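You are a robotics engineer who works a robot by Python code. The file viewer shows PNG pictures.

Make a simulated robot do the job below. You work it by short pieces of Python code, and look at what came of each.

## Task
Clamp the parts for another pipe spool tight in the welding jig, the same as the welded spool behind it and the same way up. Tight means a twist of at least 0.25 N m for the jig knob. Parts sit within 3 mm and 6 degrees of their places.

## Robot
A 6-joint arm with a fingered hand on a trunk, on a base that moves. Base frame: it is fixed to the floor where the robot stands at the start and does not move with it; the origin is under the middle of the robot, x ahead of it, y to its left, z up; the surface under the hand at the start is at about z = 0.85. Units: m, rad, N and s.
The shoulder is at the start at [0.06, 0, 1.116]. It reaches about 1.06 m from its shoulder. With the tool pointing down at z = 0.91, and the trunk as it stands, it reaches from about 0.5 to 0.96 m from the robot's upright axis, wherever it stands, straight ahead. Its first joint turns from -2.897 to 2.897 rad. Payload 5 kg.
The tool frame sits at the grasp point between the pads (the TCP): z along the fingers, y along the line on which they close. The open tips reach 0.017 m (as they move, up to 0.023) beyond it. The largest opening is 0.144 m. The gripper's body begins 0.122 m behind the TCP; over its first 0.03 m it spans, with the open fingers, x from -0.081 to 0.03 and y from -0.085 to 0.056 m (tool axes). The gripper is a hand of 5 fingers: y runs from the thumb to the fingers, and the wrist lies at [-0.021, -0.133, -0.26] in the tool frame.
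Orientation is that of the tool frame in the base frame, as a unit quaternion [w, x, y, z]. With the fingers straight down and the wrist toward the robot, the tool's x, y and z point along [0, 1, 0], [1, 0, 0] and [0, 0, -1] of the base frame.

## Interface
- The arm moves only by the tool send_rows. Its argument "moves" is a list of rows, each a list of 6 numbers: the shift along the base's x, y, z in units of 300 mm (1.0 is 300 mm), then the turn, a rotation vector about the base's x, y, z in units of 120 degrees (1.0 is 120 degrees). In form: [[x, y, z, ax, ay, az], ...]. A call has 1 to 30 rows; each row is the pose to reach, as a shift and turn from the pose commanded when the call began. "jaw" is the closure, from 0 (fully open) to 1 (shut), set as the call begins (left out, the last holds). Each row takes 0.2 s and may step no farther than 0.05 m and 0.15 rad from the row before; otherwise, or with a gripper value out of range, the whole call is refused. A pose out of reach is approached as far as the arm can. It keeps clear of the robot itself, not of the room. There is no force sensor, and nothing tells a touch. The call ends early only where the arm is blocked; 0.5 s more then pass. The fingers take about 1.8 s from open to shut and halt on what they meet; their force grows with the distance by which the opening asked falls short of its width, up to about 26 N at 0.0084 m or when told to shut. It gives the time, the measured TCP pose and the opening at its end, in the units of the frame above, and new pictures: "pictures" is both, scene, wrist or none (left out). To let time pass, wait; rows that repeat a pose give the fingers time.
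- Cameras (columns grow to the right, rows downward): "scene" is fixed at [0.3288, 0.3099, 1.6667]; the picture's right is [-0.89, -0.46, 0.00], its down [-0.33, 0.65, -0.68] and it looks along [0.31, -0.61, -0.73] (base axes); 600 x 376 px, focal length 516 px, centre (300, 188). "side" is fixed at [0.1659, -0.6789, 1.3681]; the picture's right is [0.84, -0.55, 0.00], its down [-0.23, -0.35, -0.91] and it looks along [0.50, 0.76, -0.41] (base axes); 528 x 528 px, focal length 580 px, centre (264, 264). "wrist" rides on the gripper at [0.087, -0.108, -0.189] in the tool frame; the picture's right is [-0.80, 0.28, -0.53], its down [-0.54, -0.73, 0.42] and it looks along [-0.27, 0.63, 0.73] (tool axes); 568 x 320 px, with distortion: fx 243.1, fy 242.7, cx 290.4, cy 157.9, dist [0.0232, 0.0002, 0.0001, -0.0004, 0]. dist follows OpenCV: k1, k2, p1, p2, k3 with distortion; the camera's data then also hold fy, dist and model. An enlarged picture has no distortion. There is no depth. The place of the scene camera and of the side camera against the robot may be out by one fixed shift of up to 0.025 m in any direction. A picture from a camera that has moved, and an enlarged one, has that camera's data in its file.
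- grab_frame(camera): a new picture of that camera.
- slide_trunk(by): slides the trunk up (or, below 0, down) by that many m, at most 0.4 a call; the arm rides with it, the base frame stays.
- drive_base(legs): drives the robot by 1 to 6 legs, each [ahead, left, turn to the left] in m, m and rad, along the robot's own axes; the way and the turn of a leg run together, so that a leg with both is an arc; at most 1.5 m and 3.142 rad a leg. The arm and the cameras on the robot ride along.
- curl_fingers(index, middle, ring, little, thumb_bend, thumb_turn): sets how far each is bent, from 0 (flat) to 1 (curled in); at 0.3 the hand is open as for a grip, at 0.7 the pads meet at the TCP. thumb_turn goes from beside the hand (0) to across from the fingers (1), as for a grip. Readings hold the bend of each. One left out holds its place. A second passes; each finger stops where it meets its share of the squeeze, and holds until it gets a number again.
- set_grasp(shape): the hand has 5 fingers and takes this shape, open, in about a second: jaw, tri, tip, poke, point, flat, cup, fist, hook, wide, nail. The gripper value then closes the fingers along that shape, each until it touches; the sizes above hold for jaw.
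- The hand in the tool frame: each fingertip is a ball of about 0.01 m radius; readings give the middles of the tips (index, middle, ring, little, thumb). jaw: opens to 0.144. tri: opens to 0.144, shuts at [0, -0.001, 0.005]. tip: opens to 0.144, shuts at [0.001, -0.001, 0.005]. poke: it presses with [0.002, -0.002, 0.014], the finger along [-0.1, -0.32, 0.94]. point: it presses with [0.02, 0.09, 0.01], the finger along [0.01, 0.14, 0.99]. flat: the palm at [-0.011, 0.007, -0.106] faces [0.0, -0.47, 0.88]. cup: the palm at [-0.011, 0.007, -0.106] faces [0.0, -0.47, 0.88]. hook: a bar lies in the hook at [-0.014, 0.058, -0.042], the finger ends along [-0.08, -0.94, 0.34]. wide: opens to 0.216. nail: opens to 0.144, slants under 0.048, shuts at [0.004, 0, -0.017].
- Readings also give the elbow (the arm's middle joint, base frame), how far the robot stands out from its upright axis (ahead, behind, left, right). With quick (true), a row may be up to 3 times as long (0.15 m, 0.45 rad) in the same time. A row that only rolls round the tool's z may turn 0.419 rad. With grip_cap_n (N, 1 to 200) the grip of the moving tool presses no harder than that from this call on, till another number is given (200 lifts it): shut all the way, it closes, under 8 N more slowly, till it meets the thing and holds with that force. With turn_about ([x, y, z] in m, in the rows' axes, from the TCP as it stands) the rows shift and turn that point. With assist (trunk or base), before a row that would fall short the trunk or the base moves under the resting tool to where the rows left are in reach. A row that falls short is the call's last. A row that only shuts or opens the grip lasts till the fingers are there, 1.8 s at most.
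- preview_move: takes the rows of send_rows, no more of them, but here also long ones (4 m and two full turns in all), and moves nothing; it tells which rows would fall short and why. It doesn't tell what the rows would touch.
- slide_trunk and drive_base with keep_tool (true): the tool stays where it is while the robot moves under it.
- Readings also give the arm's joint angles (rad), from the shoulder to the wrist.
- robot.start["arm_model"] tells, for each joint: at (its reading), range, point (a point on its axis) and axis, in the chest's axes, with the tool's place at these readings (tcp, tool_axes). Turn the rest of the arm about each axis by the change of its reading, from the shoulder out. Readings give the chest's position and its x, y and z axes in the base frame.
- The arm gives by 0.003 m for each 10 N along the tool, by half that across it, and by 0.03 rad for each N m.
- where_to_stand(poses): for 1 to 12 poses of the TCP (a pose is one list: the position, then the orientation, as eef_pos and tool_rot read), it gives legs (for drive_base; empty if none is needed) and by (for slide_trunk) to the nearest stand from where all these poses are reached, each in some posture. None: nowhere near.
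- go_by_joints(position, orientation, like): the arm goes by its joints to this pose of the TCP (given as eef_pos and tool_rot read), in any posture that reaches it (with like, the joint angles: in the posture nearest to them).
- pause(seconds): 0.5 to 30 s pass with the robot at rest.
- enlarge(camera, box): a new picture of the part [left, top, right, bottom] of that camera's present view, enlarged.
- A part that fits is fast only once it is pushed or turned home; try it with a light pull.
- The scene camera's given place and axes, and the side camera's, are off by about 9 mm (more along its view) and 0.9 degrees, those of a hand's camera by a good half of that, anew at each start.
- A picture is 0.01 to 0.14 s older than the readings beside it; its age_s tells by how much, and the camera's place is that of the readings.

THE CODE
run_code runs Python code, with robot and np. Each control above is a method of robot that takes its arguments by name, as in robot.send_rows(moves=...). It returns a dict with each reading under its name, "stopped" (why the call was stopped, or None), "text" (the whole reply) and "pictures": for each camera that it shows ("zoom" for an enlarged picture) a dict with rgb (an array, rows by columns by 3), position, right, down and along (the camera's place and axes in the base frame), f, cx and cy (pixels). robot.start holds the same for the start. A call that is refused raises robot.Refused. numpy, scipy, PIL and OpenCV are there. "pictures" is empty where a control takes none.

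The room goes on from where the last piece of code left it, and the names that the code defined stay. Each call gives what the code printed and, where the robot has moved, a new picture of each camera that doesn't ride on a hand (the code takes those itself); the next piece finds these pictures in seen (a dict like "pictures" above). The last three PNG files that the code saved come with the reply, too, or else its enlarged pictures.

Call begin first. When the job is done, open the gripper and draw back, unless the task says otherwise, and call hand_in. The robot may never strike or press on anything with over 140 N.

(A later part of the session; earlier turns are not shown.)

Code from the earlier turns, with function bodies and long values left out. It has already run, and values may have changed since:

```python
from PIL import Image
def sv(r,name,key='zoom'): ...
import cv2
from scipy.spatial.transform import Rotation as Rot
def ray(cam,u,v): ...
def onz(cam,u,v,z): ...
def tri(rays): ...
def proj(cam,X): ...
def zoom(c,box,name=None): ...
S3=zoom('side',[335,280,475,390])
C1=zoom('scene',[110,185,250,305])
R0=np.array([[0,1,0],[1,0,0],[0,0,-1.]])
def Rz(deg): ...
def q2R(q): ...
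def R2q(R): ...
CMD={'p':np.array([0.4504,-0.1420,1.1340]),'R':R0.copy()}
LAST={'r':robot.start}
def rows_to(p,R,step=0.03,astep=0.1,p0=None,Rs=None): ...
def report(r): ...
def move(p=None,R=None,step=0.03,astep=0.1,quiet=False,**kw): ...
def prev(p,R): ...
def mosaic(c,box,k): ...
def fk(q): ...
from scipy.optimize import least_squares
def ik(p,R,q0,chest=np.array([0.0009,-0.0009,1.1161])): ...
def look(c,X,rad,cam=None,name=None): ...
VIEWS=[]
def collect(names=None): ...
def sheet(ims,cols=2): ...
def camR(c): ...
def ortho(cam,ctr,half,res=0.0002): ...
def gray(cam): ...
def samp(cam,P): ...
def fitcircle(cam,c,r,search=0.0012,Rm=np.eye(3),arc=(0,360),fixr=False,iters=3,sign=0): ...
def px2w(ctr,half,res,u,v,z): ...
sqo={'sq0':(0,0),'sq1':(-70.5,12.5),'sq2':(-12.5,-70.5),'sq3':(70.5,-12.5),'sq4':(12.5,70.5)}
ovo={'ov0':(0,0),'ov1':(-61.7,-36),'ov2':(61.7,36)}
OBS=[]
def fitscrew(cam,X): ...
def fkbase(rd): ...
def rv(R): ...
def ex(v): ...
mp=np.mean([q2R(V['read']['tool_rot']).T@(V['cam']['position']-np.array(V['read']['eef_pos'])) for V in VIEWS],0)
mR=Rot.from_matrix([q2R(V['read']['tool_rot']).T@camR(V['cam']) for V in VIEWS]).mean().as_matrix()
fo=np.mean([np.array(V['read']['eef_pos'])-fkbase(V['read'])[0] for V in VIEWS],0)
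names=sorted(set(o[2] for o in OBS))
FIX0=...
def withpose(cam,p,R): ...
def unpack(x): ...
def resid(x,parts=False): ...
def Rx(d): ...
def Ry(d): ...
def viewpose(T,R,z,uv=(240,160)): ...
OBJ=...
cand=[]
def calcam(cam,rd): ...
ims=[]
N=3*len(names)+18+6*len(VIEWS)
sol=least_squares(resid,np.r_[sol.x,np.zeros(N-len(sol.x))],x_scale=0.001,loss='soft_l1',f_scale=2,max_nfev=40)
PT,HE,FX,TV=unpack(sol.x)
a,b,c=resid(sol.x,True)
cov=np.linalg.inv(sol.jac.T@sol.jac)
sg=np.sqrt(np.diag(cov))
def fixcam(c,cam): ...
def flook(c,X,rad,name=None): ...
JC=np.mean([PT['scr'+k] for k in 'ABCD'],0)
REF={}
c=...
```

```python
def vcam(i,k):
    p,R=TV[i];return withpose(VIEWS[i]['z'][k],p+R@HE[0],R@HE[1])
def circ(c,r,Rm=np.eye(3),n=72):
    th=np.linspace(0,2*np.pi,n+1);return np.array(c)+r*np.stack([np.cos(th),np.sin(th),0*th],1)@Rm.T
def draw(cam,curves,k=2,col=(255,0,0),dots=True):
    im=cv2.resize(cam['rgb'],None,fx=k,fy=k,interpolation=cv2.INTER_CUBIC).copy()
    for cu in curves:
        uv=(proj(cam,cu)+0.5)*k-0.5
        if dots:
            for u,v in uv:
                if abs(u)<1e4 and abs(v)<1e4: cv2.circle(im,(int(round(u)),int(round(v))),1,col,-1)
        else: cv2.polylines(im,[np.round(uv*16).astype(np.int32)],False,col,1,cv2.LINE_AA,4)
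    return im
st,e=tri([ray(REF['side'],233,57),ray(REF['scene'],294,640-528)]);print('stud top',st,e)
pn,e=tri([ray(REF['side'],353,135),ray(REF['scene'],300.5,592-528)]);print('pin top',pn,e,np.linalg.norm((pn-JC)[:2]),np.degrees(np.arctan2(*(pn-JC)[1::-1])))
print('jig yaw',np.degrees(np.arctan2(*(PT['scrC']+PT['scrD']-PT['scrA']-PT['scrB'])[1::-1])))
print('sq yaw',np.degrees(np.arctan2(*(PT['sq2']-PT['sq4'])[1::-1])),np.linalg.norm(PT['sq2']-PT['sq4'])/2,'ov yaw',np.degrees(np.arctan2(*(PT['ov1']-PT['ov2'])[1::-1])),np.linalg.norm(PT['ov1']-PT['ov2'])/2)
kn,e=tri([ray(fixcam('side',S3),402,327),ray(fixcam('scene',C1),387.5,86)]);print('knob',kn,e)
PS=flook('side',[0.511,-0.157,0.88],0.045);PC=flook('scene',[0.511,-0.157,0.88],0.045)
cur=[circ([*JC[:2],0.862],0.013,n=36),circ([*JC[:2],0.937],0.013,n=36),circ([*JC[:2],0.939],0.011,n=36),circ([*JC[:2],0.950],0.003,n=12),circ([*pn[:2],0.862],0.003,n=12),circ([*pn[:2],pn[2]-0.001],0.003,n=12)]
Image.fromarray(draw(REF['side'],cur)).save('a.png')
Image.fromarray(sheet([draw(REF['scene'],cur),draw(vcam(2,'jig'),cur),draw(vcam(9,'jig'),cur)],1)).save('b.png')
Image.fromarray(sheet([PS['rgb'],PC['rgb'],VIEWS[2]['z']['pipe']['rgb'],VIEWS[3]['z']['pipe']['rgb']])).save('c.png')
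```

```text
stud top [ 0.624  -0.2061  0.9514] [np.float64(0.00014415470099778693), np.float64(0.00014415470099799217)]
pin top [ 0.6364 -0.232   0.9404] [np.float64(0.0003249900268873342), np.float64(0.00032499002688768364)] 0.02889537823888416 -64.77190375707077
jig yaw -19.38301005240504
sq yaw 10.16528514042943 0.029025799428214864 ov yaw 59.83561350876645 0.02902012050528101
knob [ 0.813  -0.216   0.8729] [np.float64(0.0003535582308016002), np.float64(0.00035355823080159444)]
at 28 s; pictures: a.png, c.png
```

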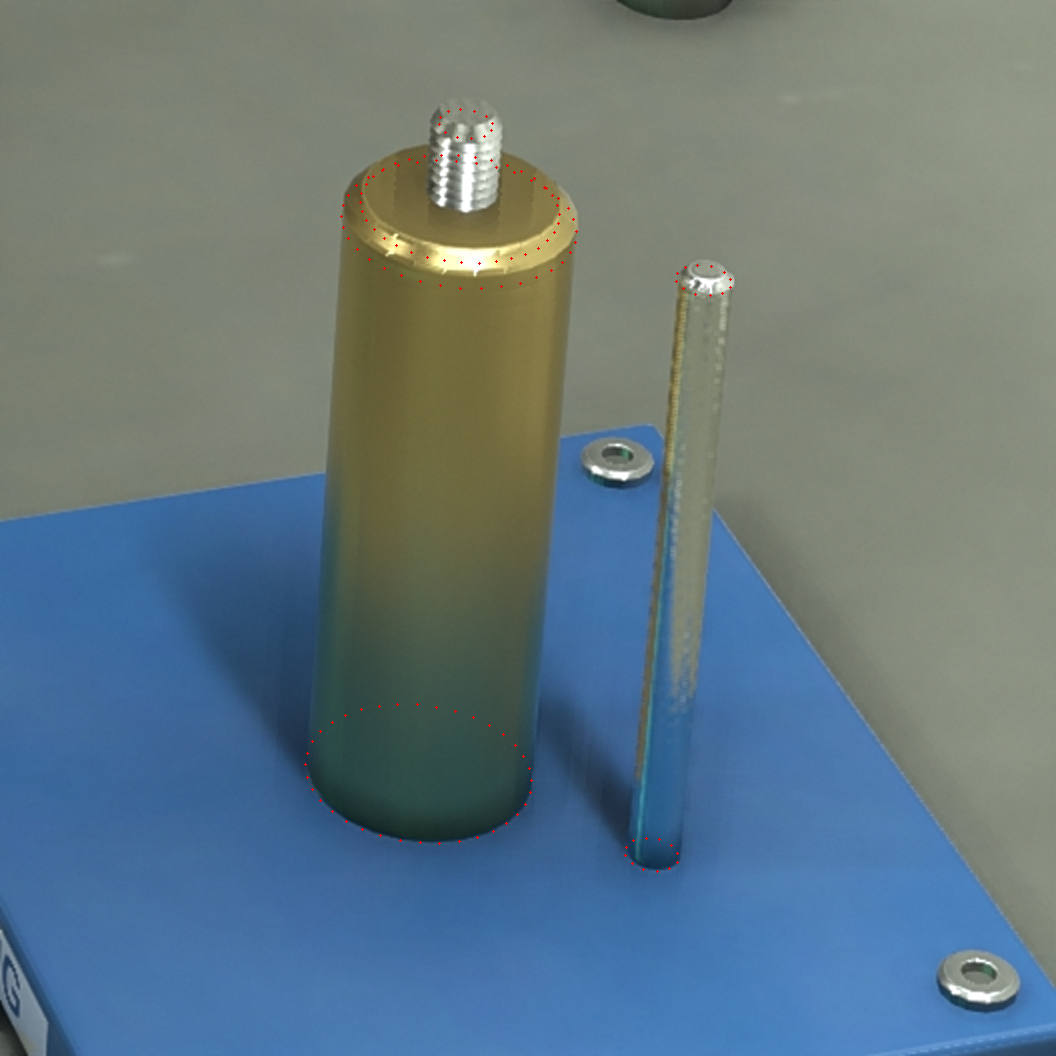

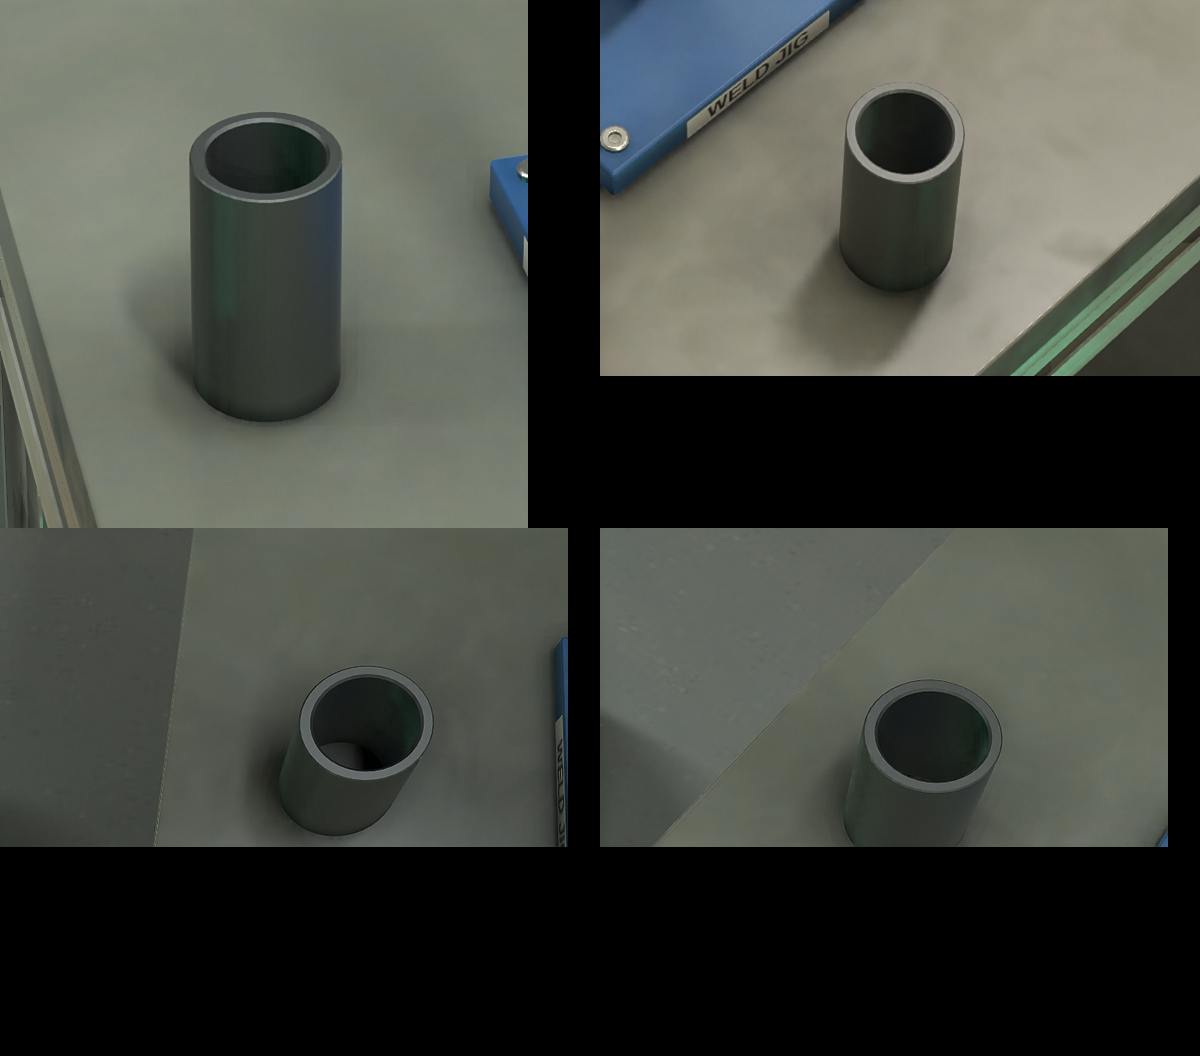

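```python
pp,e=tri([ray(PS,266,155),ray(PC,305,132),ray(vcam(2,'pipe'),366,194),ray(vcam(3,'pipe'),332,208)]);print('pipe',pp,np.round(e,4))
for cam in [PS,PC,vcam(2,'pipe'),vcam(3,'pipe')]:
    c,r,e=fitcircle(cam,[*pp[:2],0.910],0.0137,sign=1);print(c,r*2,e)
move([0.62,-0.10,1.08],Rz(20)@R0)
def hold(n=1,**kw):
    r=robot.send_rows(moves=[[0]*6]*n,**kw);LAST['r']=r;return r
TIPS={}
for shape in ['tri']:
    r=robot.set_grasp(shape=shape);TIPS[shape]=[]
    for j in [0,0.2,0.4,0.5,0.6,0.7,0.8]:
        r=hold(jaw=j);TIPS[shape].append((j,r['width'],np.array(r['fingertips'])));print(shape,j,r['width'],r['bend'],r['fingertips'])
r=hold(jaw=0.6)
a=flook('side',CMD['p']+[0,0,0.05],0.11);b=flook('scene',CMD['p']+[0,0,0.05],0.11);w=zoom('wrist',[150,120,434,280])
Image.fromarray(sheet([a['rgb'],b['rgb'],w['rgb']])).save('a.png')
```

```text
pipe [ 0.5104 -0.1572  0.9098] [0.0005 0.0003 0.0002 0.0004]
[ 0.5103 -0.1576  0.91  ] 0.026750982129881425 6.223194630426492e-05
[ 0.5106 -0.1571  0.91  ] 0.028205505346104373 4.991211133858408e-05
[ 0.5107 -0.1572  0.91  ] 0.028343136118897785 3.078032062841772e-05
[ 0.5108 -0.1577  0.91  ] 0.027429451879596202 0.00010249903656815452
t 29.3 pos [ 0.6181 -0.1001  1.08  ] err mm [-1.9 -0.1  0. ] rot err deg [-0.06  0.32 -0.21] w 0.1438 stopped None
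tri 0 0.1422 [0.31, 0.3, 0.95, 0.96, 0.3, 0.97] [[0.0125, 0.0813, 0.005], [-0.0122, 0.0818, 0.0055], [-0.0354, -0.0121, -0.0785], [-0.0512, -0.0127, -0.0869], [-0.0002, -0.0834, 0.0026]]
tri 0.2 0.117 [0.38, 0.38, 0.95, 0.96, 0.37, 0.98] [[0.0114, 0.0674, 0.0054], [-0.013, 0.0673, 0.0056], [-0.0346, -0.0101, -0.0794], [-0.0514, -0.0116, -0.0877], [-0.0005, -0.0684, 0.0052]]
tri 0.4 0.0873 [0.46, 0.46, 0.95, 0.96, 0.46, 0.99] [[0.0122, 0.0524, 0.0063], [-0.0134, 0.054, 0.0063], [-0.036, -0.0099, -0.0774], [-0.0514, -0.0116, -0.0877], [0.0, -0.0555, 0.0033]]
tri 0.5 0.0719 [0.5, 0.5, 0.95, 0.96, 0.5, 1.0] [[0.0127, 0.046, 0.0061], [-0.013, 0.0464, 0.0065], [-0.036, -0.0099, -0.0774], [-0.0514, -0.0116, -0.0877], [0.0001, -0.047, 0.0037]]
tri 0.6 0.056 [0.54, 0.54, 0.95, 0.96, 0.55, 1.0] [[0.0121, 0.0375, 0.0045], [-0.0119, 0.0399, 0.006], [-0.036, -0.0099, -0.0774], [-0.0514, -0.0116, -0.0877], [0.0006, -0.0395, 0.0038]]
tri 0.7 0.0419 [0.58, 0.59, 0.95, 0.96, 0.58, 1.0] [[0.0127, 0.0329, 0.0067], [-0.0124, 0.0303, 0.0051], [-0.0353, -0.0096, -0.078], [-0.0514, -0.0116, -0.0877], [0.0004, -0.031, 0.0044]]
tri 0.8 0.0287 [0.62, 0.62, 0.95, 0.96, 0.62, 1.0] [[0.0123, 0.0234, 0.0062], [-0.0125, 0.0252, 0.0054], [-0.0354, -0.0096, -0.0783], [-0.0522, -0.0116, -0.0878], [0.0004, -0.0256, 0.0045]]
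at 39 s; pictures: scene, side, a.png
```

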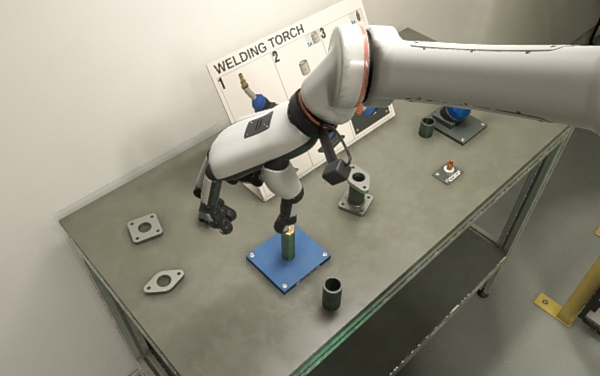

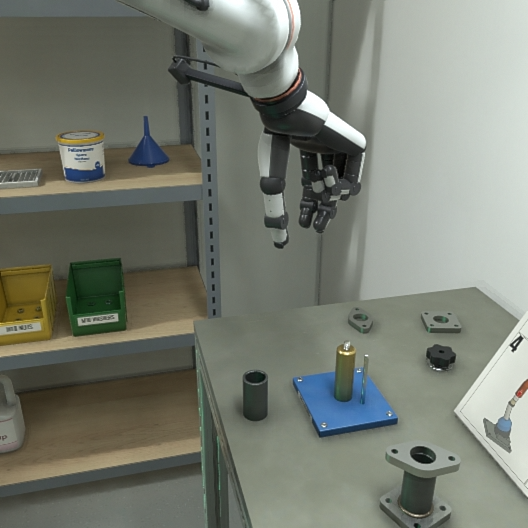

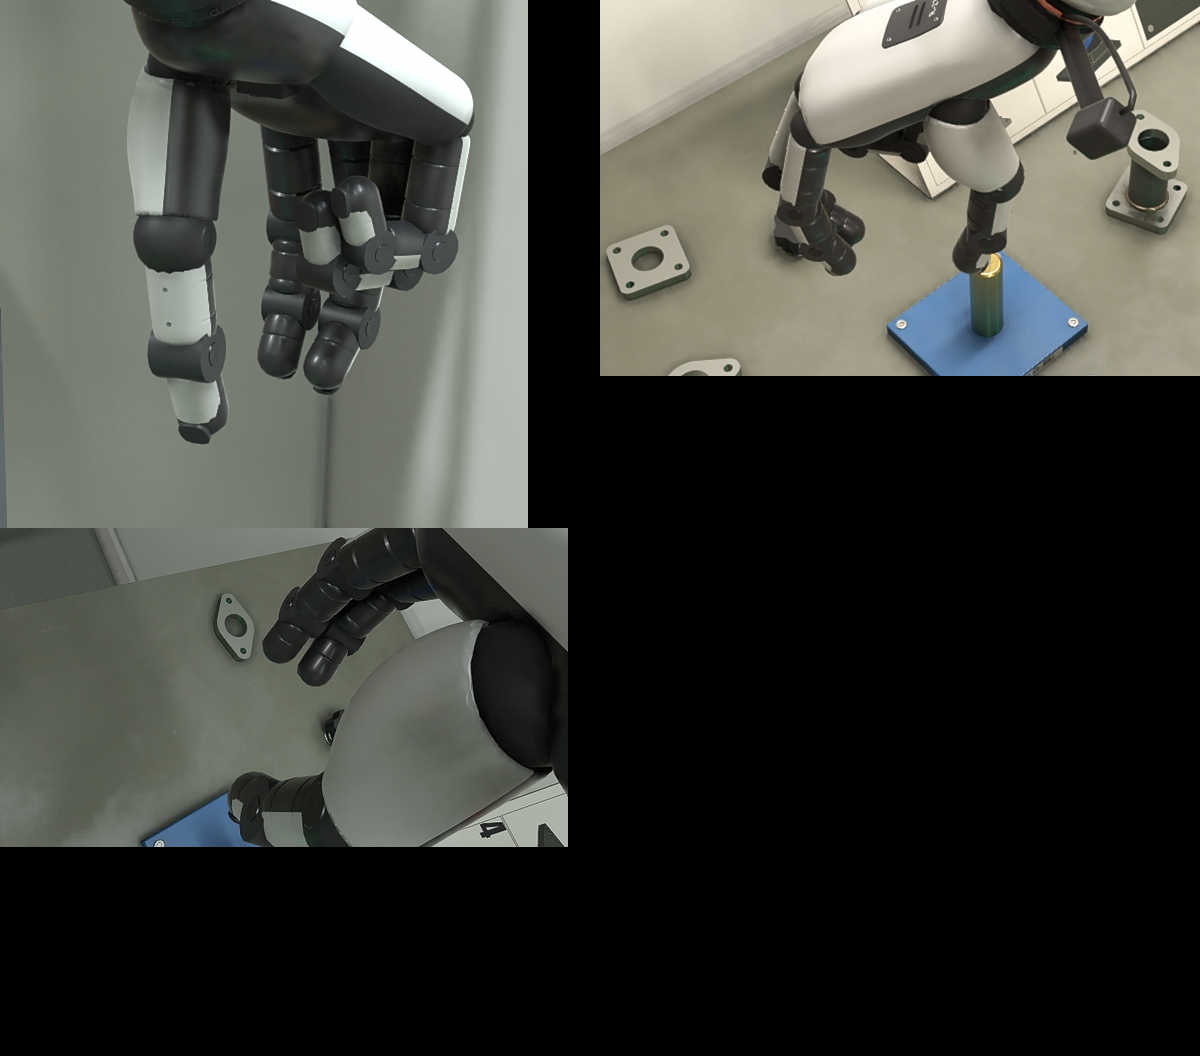

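```python
PIPE=np.array([0.5106,-0.1573,0.910])
def actual(r=None):
    r=r or LAST['r'];pf,Rf=fkbase(r);pf=pf+fo
    return 0.6*pf+0.4*np.array(r['eef_pos']),Rf
def err(p,R):
    pa,Ra=actual();return np.array(p)-pa,rv(R@Ra.T)
def goto(p,R,n=2,tol=0.0004,**kw):
    p=np.array(p,float);move(p,R,quiet=True,**kw)
    for i in range(n+1):
        dp,dr=err(p,R);print('  err mm',np.round(dp*1000,1),'deg',np.round(np.degrees(dr),2))
        if i==n or (np.abs(dp).max()<tol and np.abs(dr).max()<0.002): break
        move(CMD['p']+dp,ex(dr)@CMD['R'],quiet=True)
def Rtool(psi,tilt=0): return Rz(psi)@R0@Rx(tilt)
SQ=PT['sq0'].copy();psi=10.17-45
# tilt so that the thumb tip is as low as the finger tips
for t in(-1.5,1.5): print(t,(Rtool(psi,t)@np.array([[0,0.039,0.006],[0,-0.039,0.004]]).T)[2])
hold(jaw=0.47)
move([0.80,-0.10,1.03],Rtool(0))
RG=Rtool(psi,-1.5)
xt=RG[:,0]
goto([*(SQ-0.002*xt)[:2],0.91],RG,n=4)
print(LAST['r']['text'])
def wcam(z,r=None):
    p,R=actual(r);return withpose(z,p+R@HE[0],R@HE[1])
def wlook(X,rad,name=None):
    base=wcam(robot.start['pictures']['wrist']);z=look('wrist',X,rad,base,name);return wcam(z)
def sqcurves(c,Rm):
    cu=[circ(c,0.0135,Rm,36)]+[circ(c+Rm@Rz(90*k)@[0.029,0,0],0.00365,Rm,12) for k in range(4)];return cu
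w=wlook(SQ,0.05)
Image.fromarray(draw(w,sqcurves(SQ,Rz(10.17)))).save('a.png')
```

```text
-1.5 [-0.005 -0.005]
1.5 [-0.007 -0.003]
t 41.8 pos [ 0.7991 -0.0996  1.0315] err mm [-0.9  0.4  1.5] rot err deg [ 0.24  0.57 -0.08] w 0.073 stopped None
  err mm [-0.7 -0.  -0.8] deg [ 0.15  0.34 -0.02]
  err mm [-0.6 -0.6  1.5] deg [-0.16 -0.55 -0.05]
  err mm [ 0.3  1.  -0.8] deg [0.11 0.14 0.03]
  err mm [ 0.6 -0.1 -0.1] deg [ 0.15  0.05 -0.03]
  err mm [ 0.7 -0.4  0.9] deg [-0.23 -0.24 -0.03]
time_s: 46.2
eef_pos: [0.9086, -0.1352, 0.9089]
tool_rot: [0.011, 0.886, 0.463, 0.005]
width: 0.073
shape: tri
bend: [0.49, 0.49, 0.95, 0.96, 0.5, 1.0]
fingertips: [[0.0123, 0.0484, 0.0064], [-0.0129, 0.0479, 0.0066], [-0.0354, -0.0096, -0.0783], [-0.0522, -0.0116, -0.0878], [-0.0013, -0.0496, 0.0031]]
joint angles: [0.103, 1.025, 0.0, 0.881, -0.696, 0.803, 0.588]
elbow: [0.3806, -0.0321, 1.2693]
joints allow a turn about the tool's z of: [0.524, -1.047]
trunk travel left (down, up): [-0.525, 0.065]
robot x, y, heading: [-0.0025, -0.0004, -0.0]
stands out: [0.986, 0.319, 0.319, 0.319]
chest position: [0.0018, 0.0003, 1.1161]
chest axes: [[1.0, 0.0, -0.002], [0.0, 1.0, -0.0001], [0.002, 0.0001, 1.0]]
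at 46 s; pictures: scene, side, a.png
```

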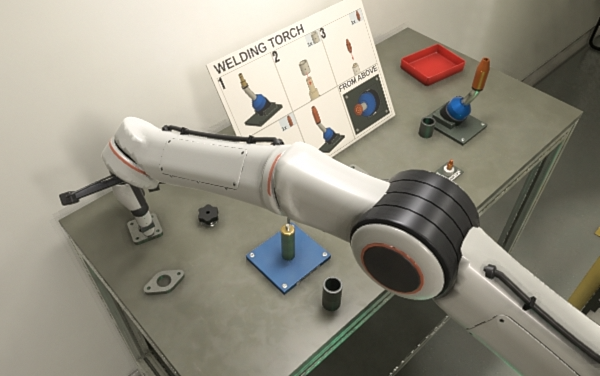

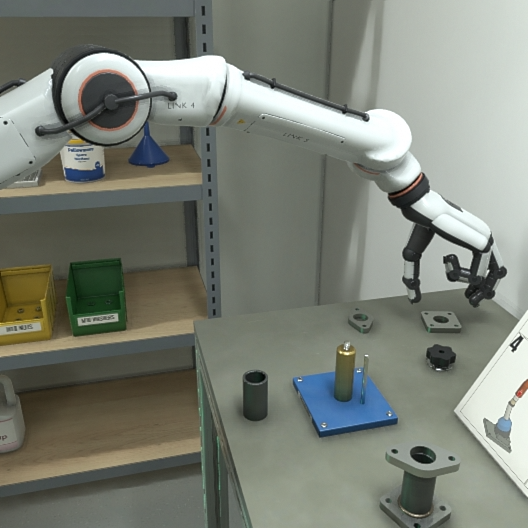

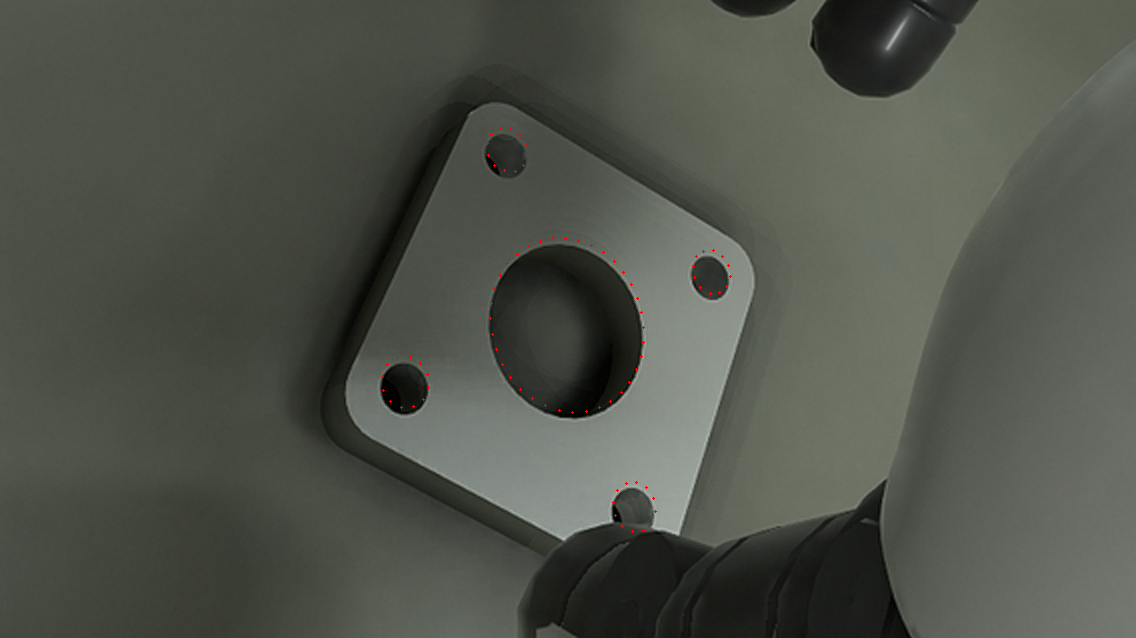

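```python
GP=np.array([*(SQ-0.002*xt)[:2],0.871])
move(GP,RG,step=0.01)
print(actual()[0])
def tipsw(r=None):
    r=r or LAST['r'];p,R=actual(r);return p+np.array(r['fingertips'])@R.T
print(tipsw())
def ball(cam,c,r):
    d=c-cam['position'];d/=np.linalg.norm(d);a=np.cross(d,[0,0,1]);a/=np.linalg.norm(a);b=np.cross(d,a)
    return circ(c,r,np.array([a,b,d]).T,24)
s=flook('side',SQ+[0,0,0.005],0.06);w=wlook(SQ,0.055)
Image.fromarray(draw(s,[ball(s,t,0.011) for t in tipsw()[[0,1,4]]])).save('a.png')
Image.fromarray(draw(w,[ball(w,t,0.011) for t in tipsw()[[0,1,4]]]+sqcurves(SQ,Rz(10.17)))).save('b.png')
```

```text
t 47.4 pos [ 0.9108 -0.1365  0.8748] err mm [ 2.2 -1.2  3.8] rot err deg [-0.45 -0.48  0.16] w 0.0733 stopped None
[ 0.9106 -0.1355  0.8748]
[[ 0.9576 -0.153   0.8703]
 [ 0.9434 -0.1725  0.8716]
 [ 0.8802 -0.1573  0.9528]
 [ 0.8687 -0.1697  0.9622]
 [ 0.8692 -0.1085  0.8698]]
at 47 s; pictures: scene, side, a.png, b.png
```

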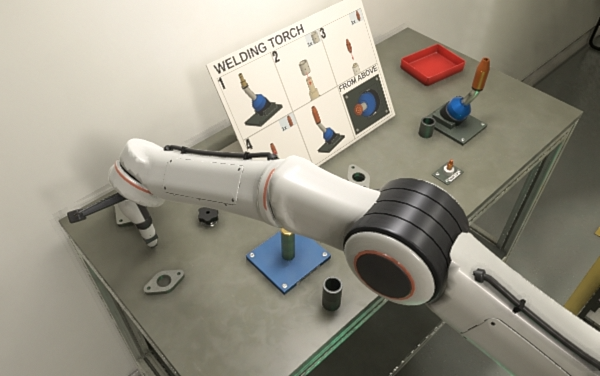

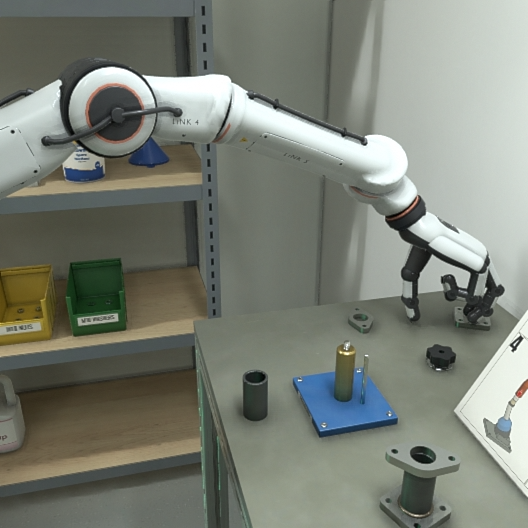

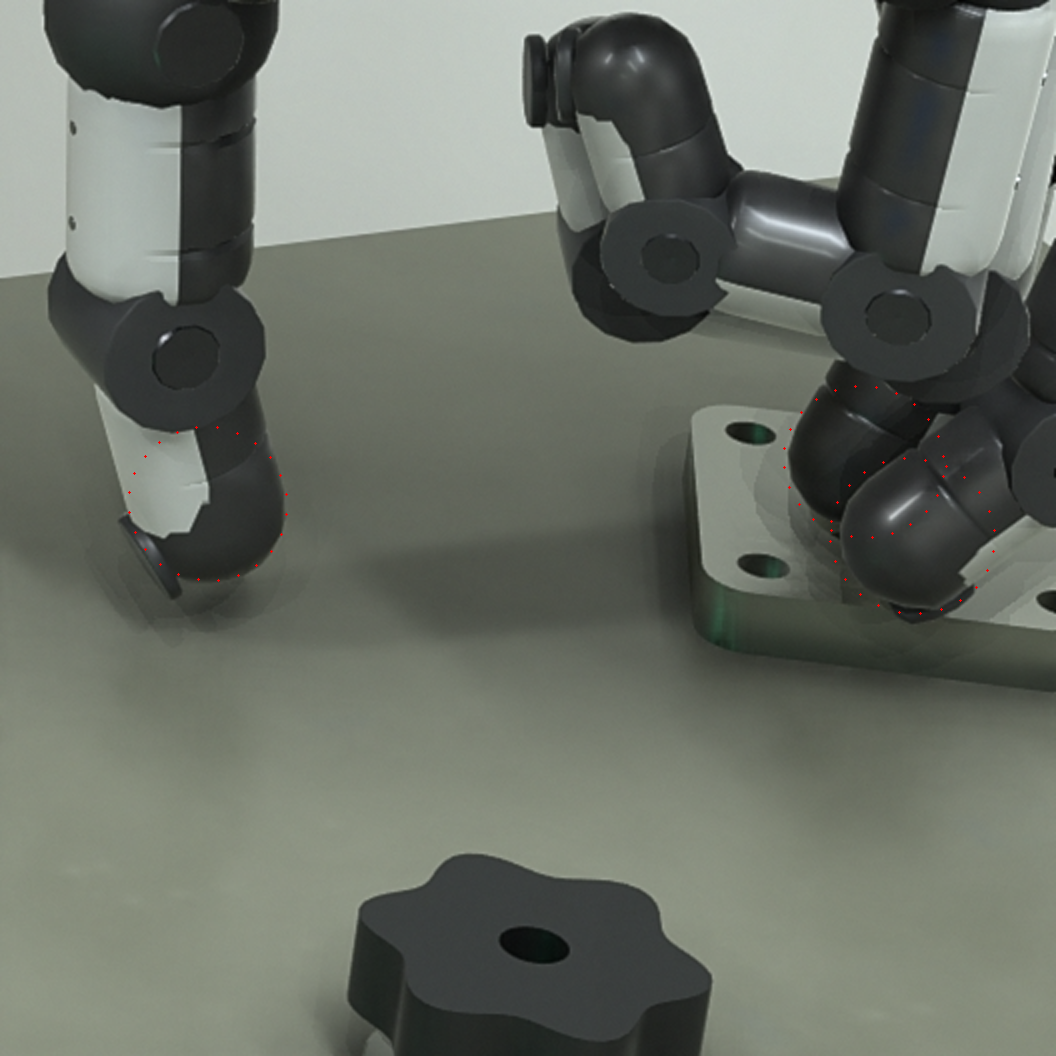

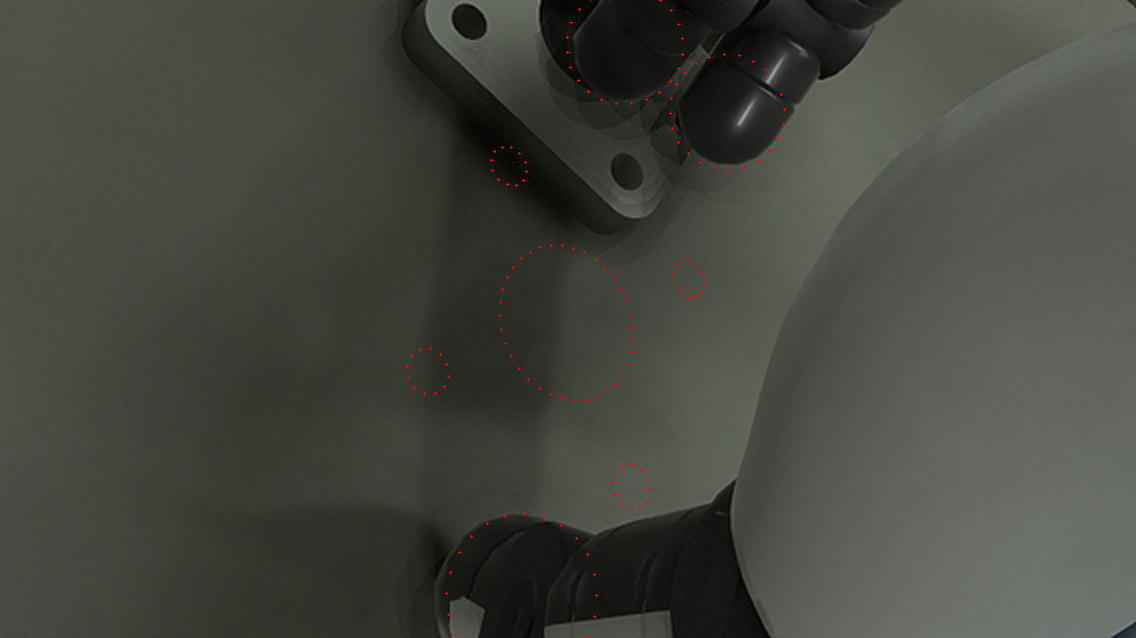

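```python
move(CMD['p']+[0,0,0.05],step=0.01)
print(LAST['r']['text'])
w=wlook([0.955,-0.15,0.86],0.06);s=flook('side',[0.955,-0.15,0.86],0.06)
Image.fromarray(sheet([w['rgb'],s['rgb'],ortho(w,[0.955,-0.15,0.8602],0.06,0.0003),ortho(s,[0.955,-0.15,0.8602],0.06,0.0003)])).save('a.png')
```

```text
t 48.8 pos [ 0.9085 -0.1366  0.92  ] err mm [-0.1 -1.3 -1. ] rot err deg [-0.04 -0.02  0.01] w 0.0758 stopped None
time_s: 48.8
eef_pos: [0.9085, -0.1366, 0.92]
tool_rot: [0.012, 0.886, 0.463, 0.006]
width: 0.0758
shape: tri
bend: [0.49, 0.49, 0.95, 0.96, 0.49, 1.0]
fingertips: [[0.0123, 0.0484, 0.0064], [-0.0121, 0.0483, 0.0061], [-0.0354, -0.0096, -0.0783], [-0.0522, -0.0116, -0.0878], [-0.0013, -0.0496, 0.0031]]
joint angles: [0.101, 1.018, 0.0, 0.869, -0.7, 0.82, 0.576]
elbow: [0.3796, -0.0329, 1.2664]
joints allow a turn about the tool's z of: [0.349, -1.047]
trunk travel left (down, up): [-0.525, 0.065]
robot x, y, heading: [-0.0025, -0.0004, -0.0]
stands out: [0.987, 0.319, 0.319, 0.319]
chest position: [0.0018, 0.0003, 1.116]
chest axes: [[1.0, 0.0, -0.002], [0.0, 1.0, -0.0001], [0.002, 0.0001, 1.0]]
at 49 s; pictures: scene, side, a.png
```

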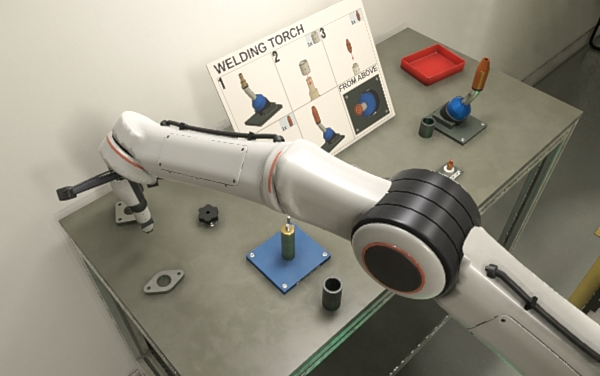

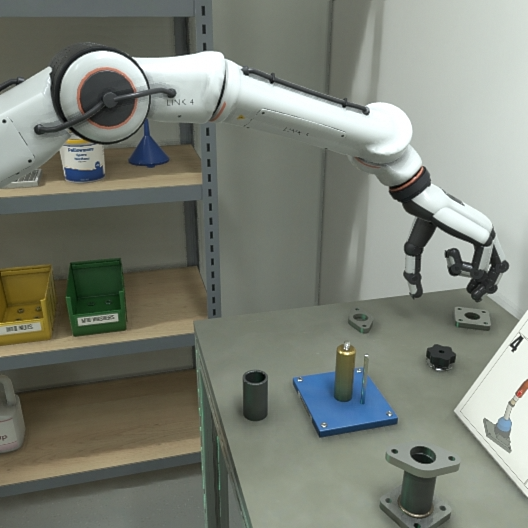

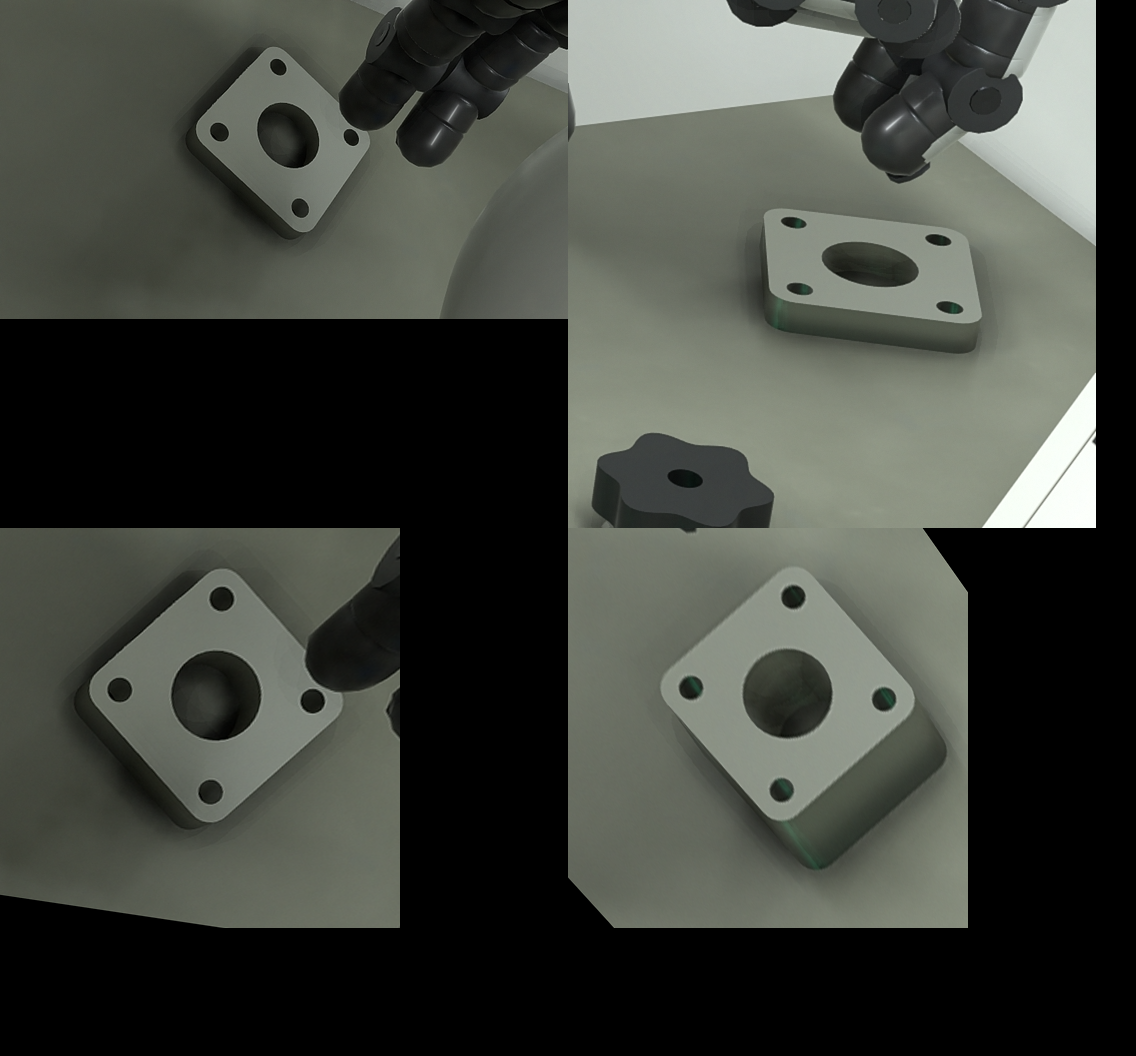

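```python
def fitflange(cam,c,yaw,holes,Rm=np.eye(3),search=0.0015,bore=True,verbose=True):
    """horizontal flange top at height c[2]; returns centre, yaw"""
    c=np.array(c,float)
    for it in range(2):
        loc=[];obs=[]
        for k in ([None] if bore else [])+list(holes):
            l=np.zeros(3) if k is None else Rz(90*k)@[0.029,0,0]
            cc,r,e=fitcircle(cam,c+Rz(yaw)@l,0.0135 if k is None else 0.00365,search=search,sign=1)
            loc.append(l[:2]);obs.append(cc[:2])
            if verbose and it==1: print('   ',k,cc,round(r*2000,2),round(e*1000,2))
        loc=np.array(loc);obs=np.array(obs);a=loc-loc.mean(0);b=obs-obs.mean(0)
        yaw=np.degrees(np.arctan2((a[:,0]*b[:,1]-a[:,1]*b[:,0]).sum(),(a*b).sum()))
        c[:2]=obs.mean(0)-Rz(yaw)[:2,:2]@loc.mean(0)
    return c,yaw
c1,y1=fitflange(w,px2w([0.955,-0.15],0.06,0.0003,216,695-528,0.8602),-3.4,[0,1,2,3]);print(c1,y1)
c2,y2=fitflange(s,px2w([0.955,-0.15],0.06,0.0003,787-568,693-528,0.8602),-3.4,[0,1,2,3]);print(c2,y2)
SQ=(c1+c2)/2;SQY=(y1+y2)/2
for ps in[SQY-45,SQY+45]:
    for z in (0.866,0.91):
        q,e=ik(np.array([*SQ[:2],z]),Rtool(ps,-1.5),LAST['r']['joint angles'],np.array(LAST['r']['chest position']));print(ps,z,q,e)
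        print(prev([*SQ[:2],z],Rtool(ps,-1.5))[:400])
```

```text
None [ 0.9647 -0.1548  0.8602] 26.92 0.09
    0 [ 0.9937 -0.1565  0.8602] 7.18 0.1
    1 [ 0.9664 -0.1259  0.8602] 7.26 0.05
    2 [ 0.9358 -0.1532  0.8602] 7.29 0.06
    3 [ 0.963  -0.1839  0.8602] 7.18 0.09
[ 0.9647 -0.1549  0.8602] -3.3115448677058614
    None [ 0.9653 -0.1559  0.8602] 26.87 0.11
    0 [ 0.9943 -0.1576  0.8602] 7.15 0.11
    1 [ 0.967  -0.1269  0.8602] 7.17 0.11
    2 [ 0.9364 -0.1541  0.8602] 7.19 0.08
    3 [ 0.9636 -0.1849  0.8602] 7.24 0.11
[ 0.9653 -0.1559  0.8602] -3.407735711300817
-48.35964028950334 0.866 [ 0.0837  1.4598  0.      0.2054 -0.8467  1.1418  0.6372] 0.021850391379865646
would fall short: row 1 (row 1: the arm is stretched; short by 0.032 m and 0.087 rad; no clear posture reaches the last pose from here; it does with the base 0.1 m ahead and 0.0 to the left; it does with the tool turned by [-0.035, -0.524, 0.017] rad about the base axes; with assist the robot looks for a place from which the rows are in reach)
fingertips at the last pose, as now bent (base frame):
-48.35964028950334 0.91 [ 0.0835  1.4042  0.      0.2054 -0.8482  1.1972  0.5873] 0.02279446163813395
would fall short: row 1 (row 1: the arm is stretched; short by 0.025 m and 0.105 rad; no clear posture reaches the last pose from here; it does with the base 0.1 m ahead and 0.0 to the left; it does with the tool turned by [-0.035, -0.524, 0.017] rad about the base axes; with assist the robot looks for a place from which the rows are in reach)
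fingertips at the last pose, as now bent (base frame):
41.64035971049666 0.866 [ 0.3089  1.4643  0.      0.2056  0.308   1.2047 -1.5538] 0.06317606403511664
would fall short: row 1 (row 1: the arm is stretched; short by 0.035 m and 0.559 rad; no clear posture reaches the last pose from here; it does with the base 0.2 m ahead and 0.0 to the left; with assist the robot looks for a place from which the rows are in reach)
fingertips at the last pose, as now bent (base frame): [[0.993, -0.114, 0.861], [1.009, -0.132, 0.861], [0.979, -0.19, 0.944], [0.99, -
41.64035971049666 0.91 [ 0.3098  1.4111  0.      0.2055  0.2776  1.255  -1.5368] 0.06391428046804747
would fall short: row 1 (row 1: the arm is stretched; short by 0.027 m and 0.576 rad; no clear posture reaches the last pose from here; it does with the base 0.2 m ahead and 0.0 to the left; with assist the robot looks for a place from which the rows are in reach)
fingertips at the last pose, as now bent (base frame): [[0.993, -0.114, 0.905], [1.009, -0.132, 0.905], [0.979, -0.19, 0.988], [0.99, -
at 49 s; pictures: scene, side
```

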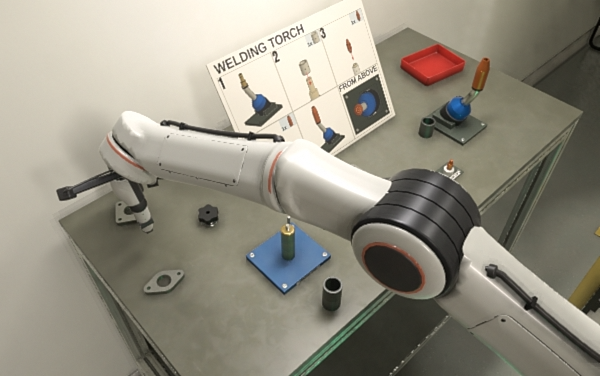

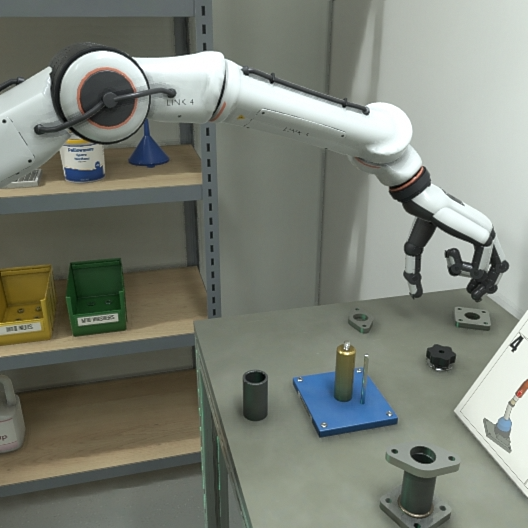

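```python
nT=np.array([np.cos(np.radians(-19.4)),np.sin(np.radians(-19.4)),0])
def vfull(i):
    p,R=TV[i];return withpose(VIEWS[i]['cam'],p+R@HE[0],R@HE[1])
for i,uv in [(0,(85,42.5)),(0,(165,126)),(6,(2,163)),(6,(160,214)),(7,(2,216)),(7,(148,206))]:
    X=onz(vfull(i),*uv,0.0);print('wall foot',X,X@nT)
for i,uv in [(0,(290,71)),(0,(52,185)),(6,(235,103))]:
    X=onz(vfull(i),*uv,0.85);print('table corner',X,X@nT)
Image.fromarray(sheet([cv2.resize(VIEWS[i]['cam']['rgb'],None,fx=2,fy=2) for i in (3,6)],1)).save('a.png')
```

```text
wall foot [1.4064 0.809  0.    ] 1.0578051951046814
wall foot [1.2292 0.2595 0.    ] 1.0732485916162777
wall foot [1.2885 0.4419 0.    ] 1.0685785288147844
wall foot [ 1.0949 -0.0553  0.    ] 1.05107901391406
wall foot [1.2504 0.3217 0.    ] 1.0725399417968573
wall foot [ 1.1009 -0.0667  0.    ] 1.0605766882102903
table corner [ 1.086  -0.0736  0.85  ] 1.0487588414857274
table corner [0.5573 0.1128 0.85  ] 0.4881499775565114
table corner [ 1.0851 -0.073   0.85  ] 1.0477613940194455
at 49 s; pictures: a.png
```

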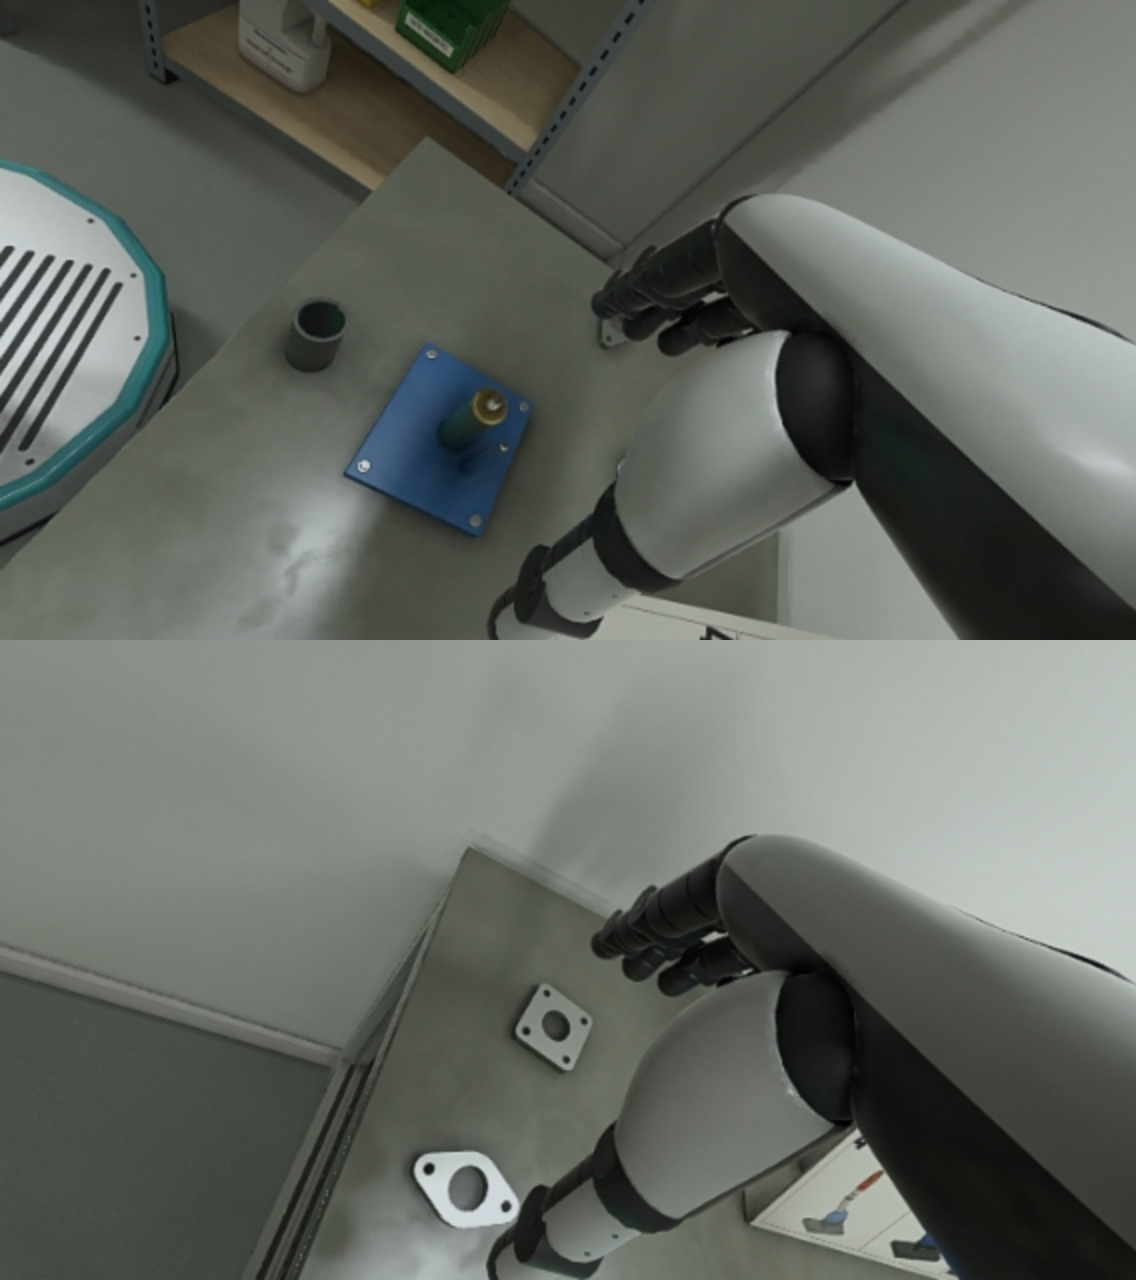

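```python
move([0.80,-0.12,0.99],Rtool(SQY-45,-1.5))
p0,Ra0=actual();c0=np.array(LAST['r']['robot x, y, heading'])
r=robot.drive_base(legs=[[0.07,0,0]]);LAST['r']=r;print(r['text'])
c1=np.array(r['robot x, y, heading']);dth=np.degrees(c1[2]-c0[2])
CMD['p']=np.r_[c1[:2],0]+Rz(dth)@(CMD['p']-np.r_[c0[:2],0]);CMD['R']=Rz(dth)@CMD['R'];report(r)
print(actual()[0],fkbase(r)[0]+fo)
w=wlook(SQ,0.06)
Image.fromarray(draw(w,sqcurves(SQ,Rz(SQY)))).save('a.png')
print(prev([*SQ[:2],0.866],Rtool(SQY-45,-1.5)))
```

```text
t 50.9 pos [ 0.801  -0.1205  0.9897] err mm [ 1.  -0.5 -0.3] rot err deg [ 0.08 -0.14 -0.06] w 0.0758 stopped None
time_s: 52.3
eef_pos: [0.8713, -0.1213, 0.9899]
tool_rot: [0.012, 0.935, 0.355, 0.006]
width: 0.0758
shape: tri
bend: [0.49, 0.49, 0.95, 0.96, 0.49, 1.0]
fingertips: [[0.0123, 0.0484, 0.0064], [-0.0121, 0.0483, 0.0061], [-0.0354, -0.0096, -0.0783], [-0.0522, -0.0116, -0.0878], [-0.0013, -0.0496, 0.0031]]
joint angles: [0.049, 0.63, 0.0, 1.361, -0.929, 0.899, 0.977]
elbow: [0.3701, -0.009, 1.3807]
trunk travel left (down, up): [-0.525, 0.065]
robot x, y, heading: [0.0688, 0.0025, -0.002]
stands out: [0.872, 0.319, 0.319, 0.319]
chest position: [0.0724, 0.0013, 1.1151]
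chest axes: [[1.0, 0.0, -0.0018], [0.0, 1.0, -0.0002], [0.0018, 0.0002, 1.0]]
t 52.3 pos [ 0.8713 -0.1213  0.9899] err mm [ 0.2 -2.6 -0.1] rot err deg [ 0.08 -0.14  0.06] w 0.0758 stopped None
[ 0.8713 -0.1202  0.9889] [ 0.8713 -0.1195  0.9882]
every row is in reach
fingertips at the last pose, as now bent (base frame): [[1.006, -0.185, 0.86], [0.988, -0.201, 0.86], [0.931, -0.172, 0.943], [0.917, -0.182, 0.953], [0.931, -0.121, 0.86]]
at 52 s; pictures: scene, side, a.png
```

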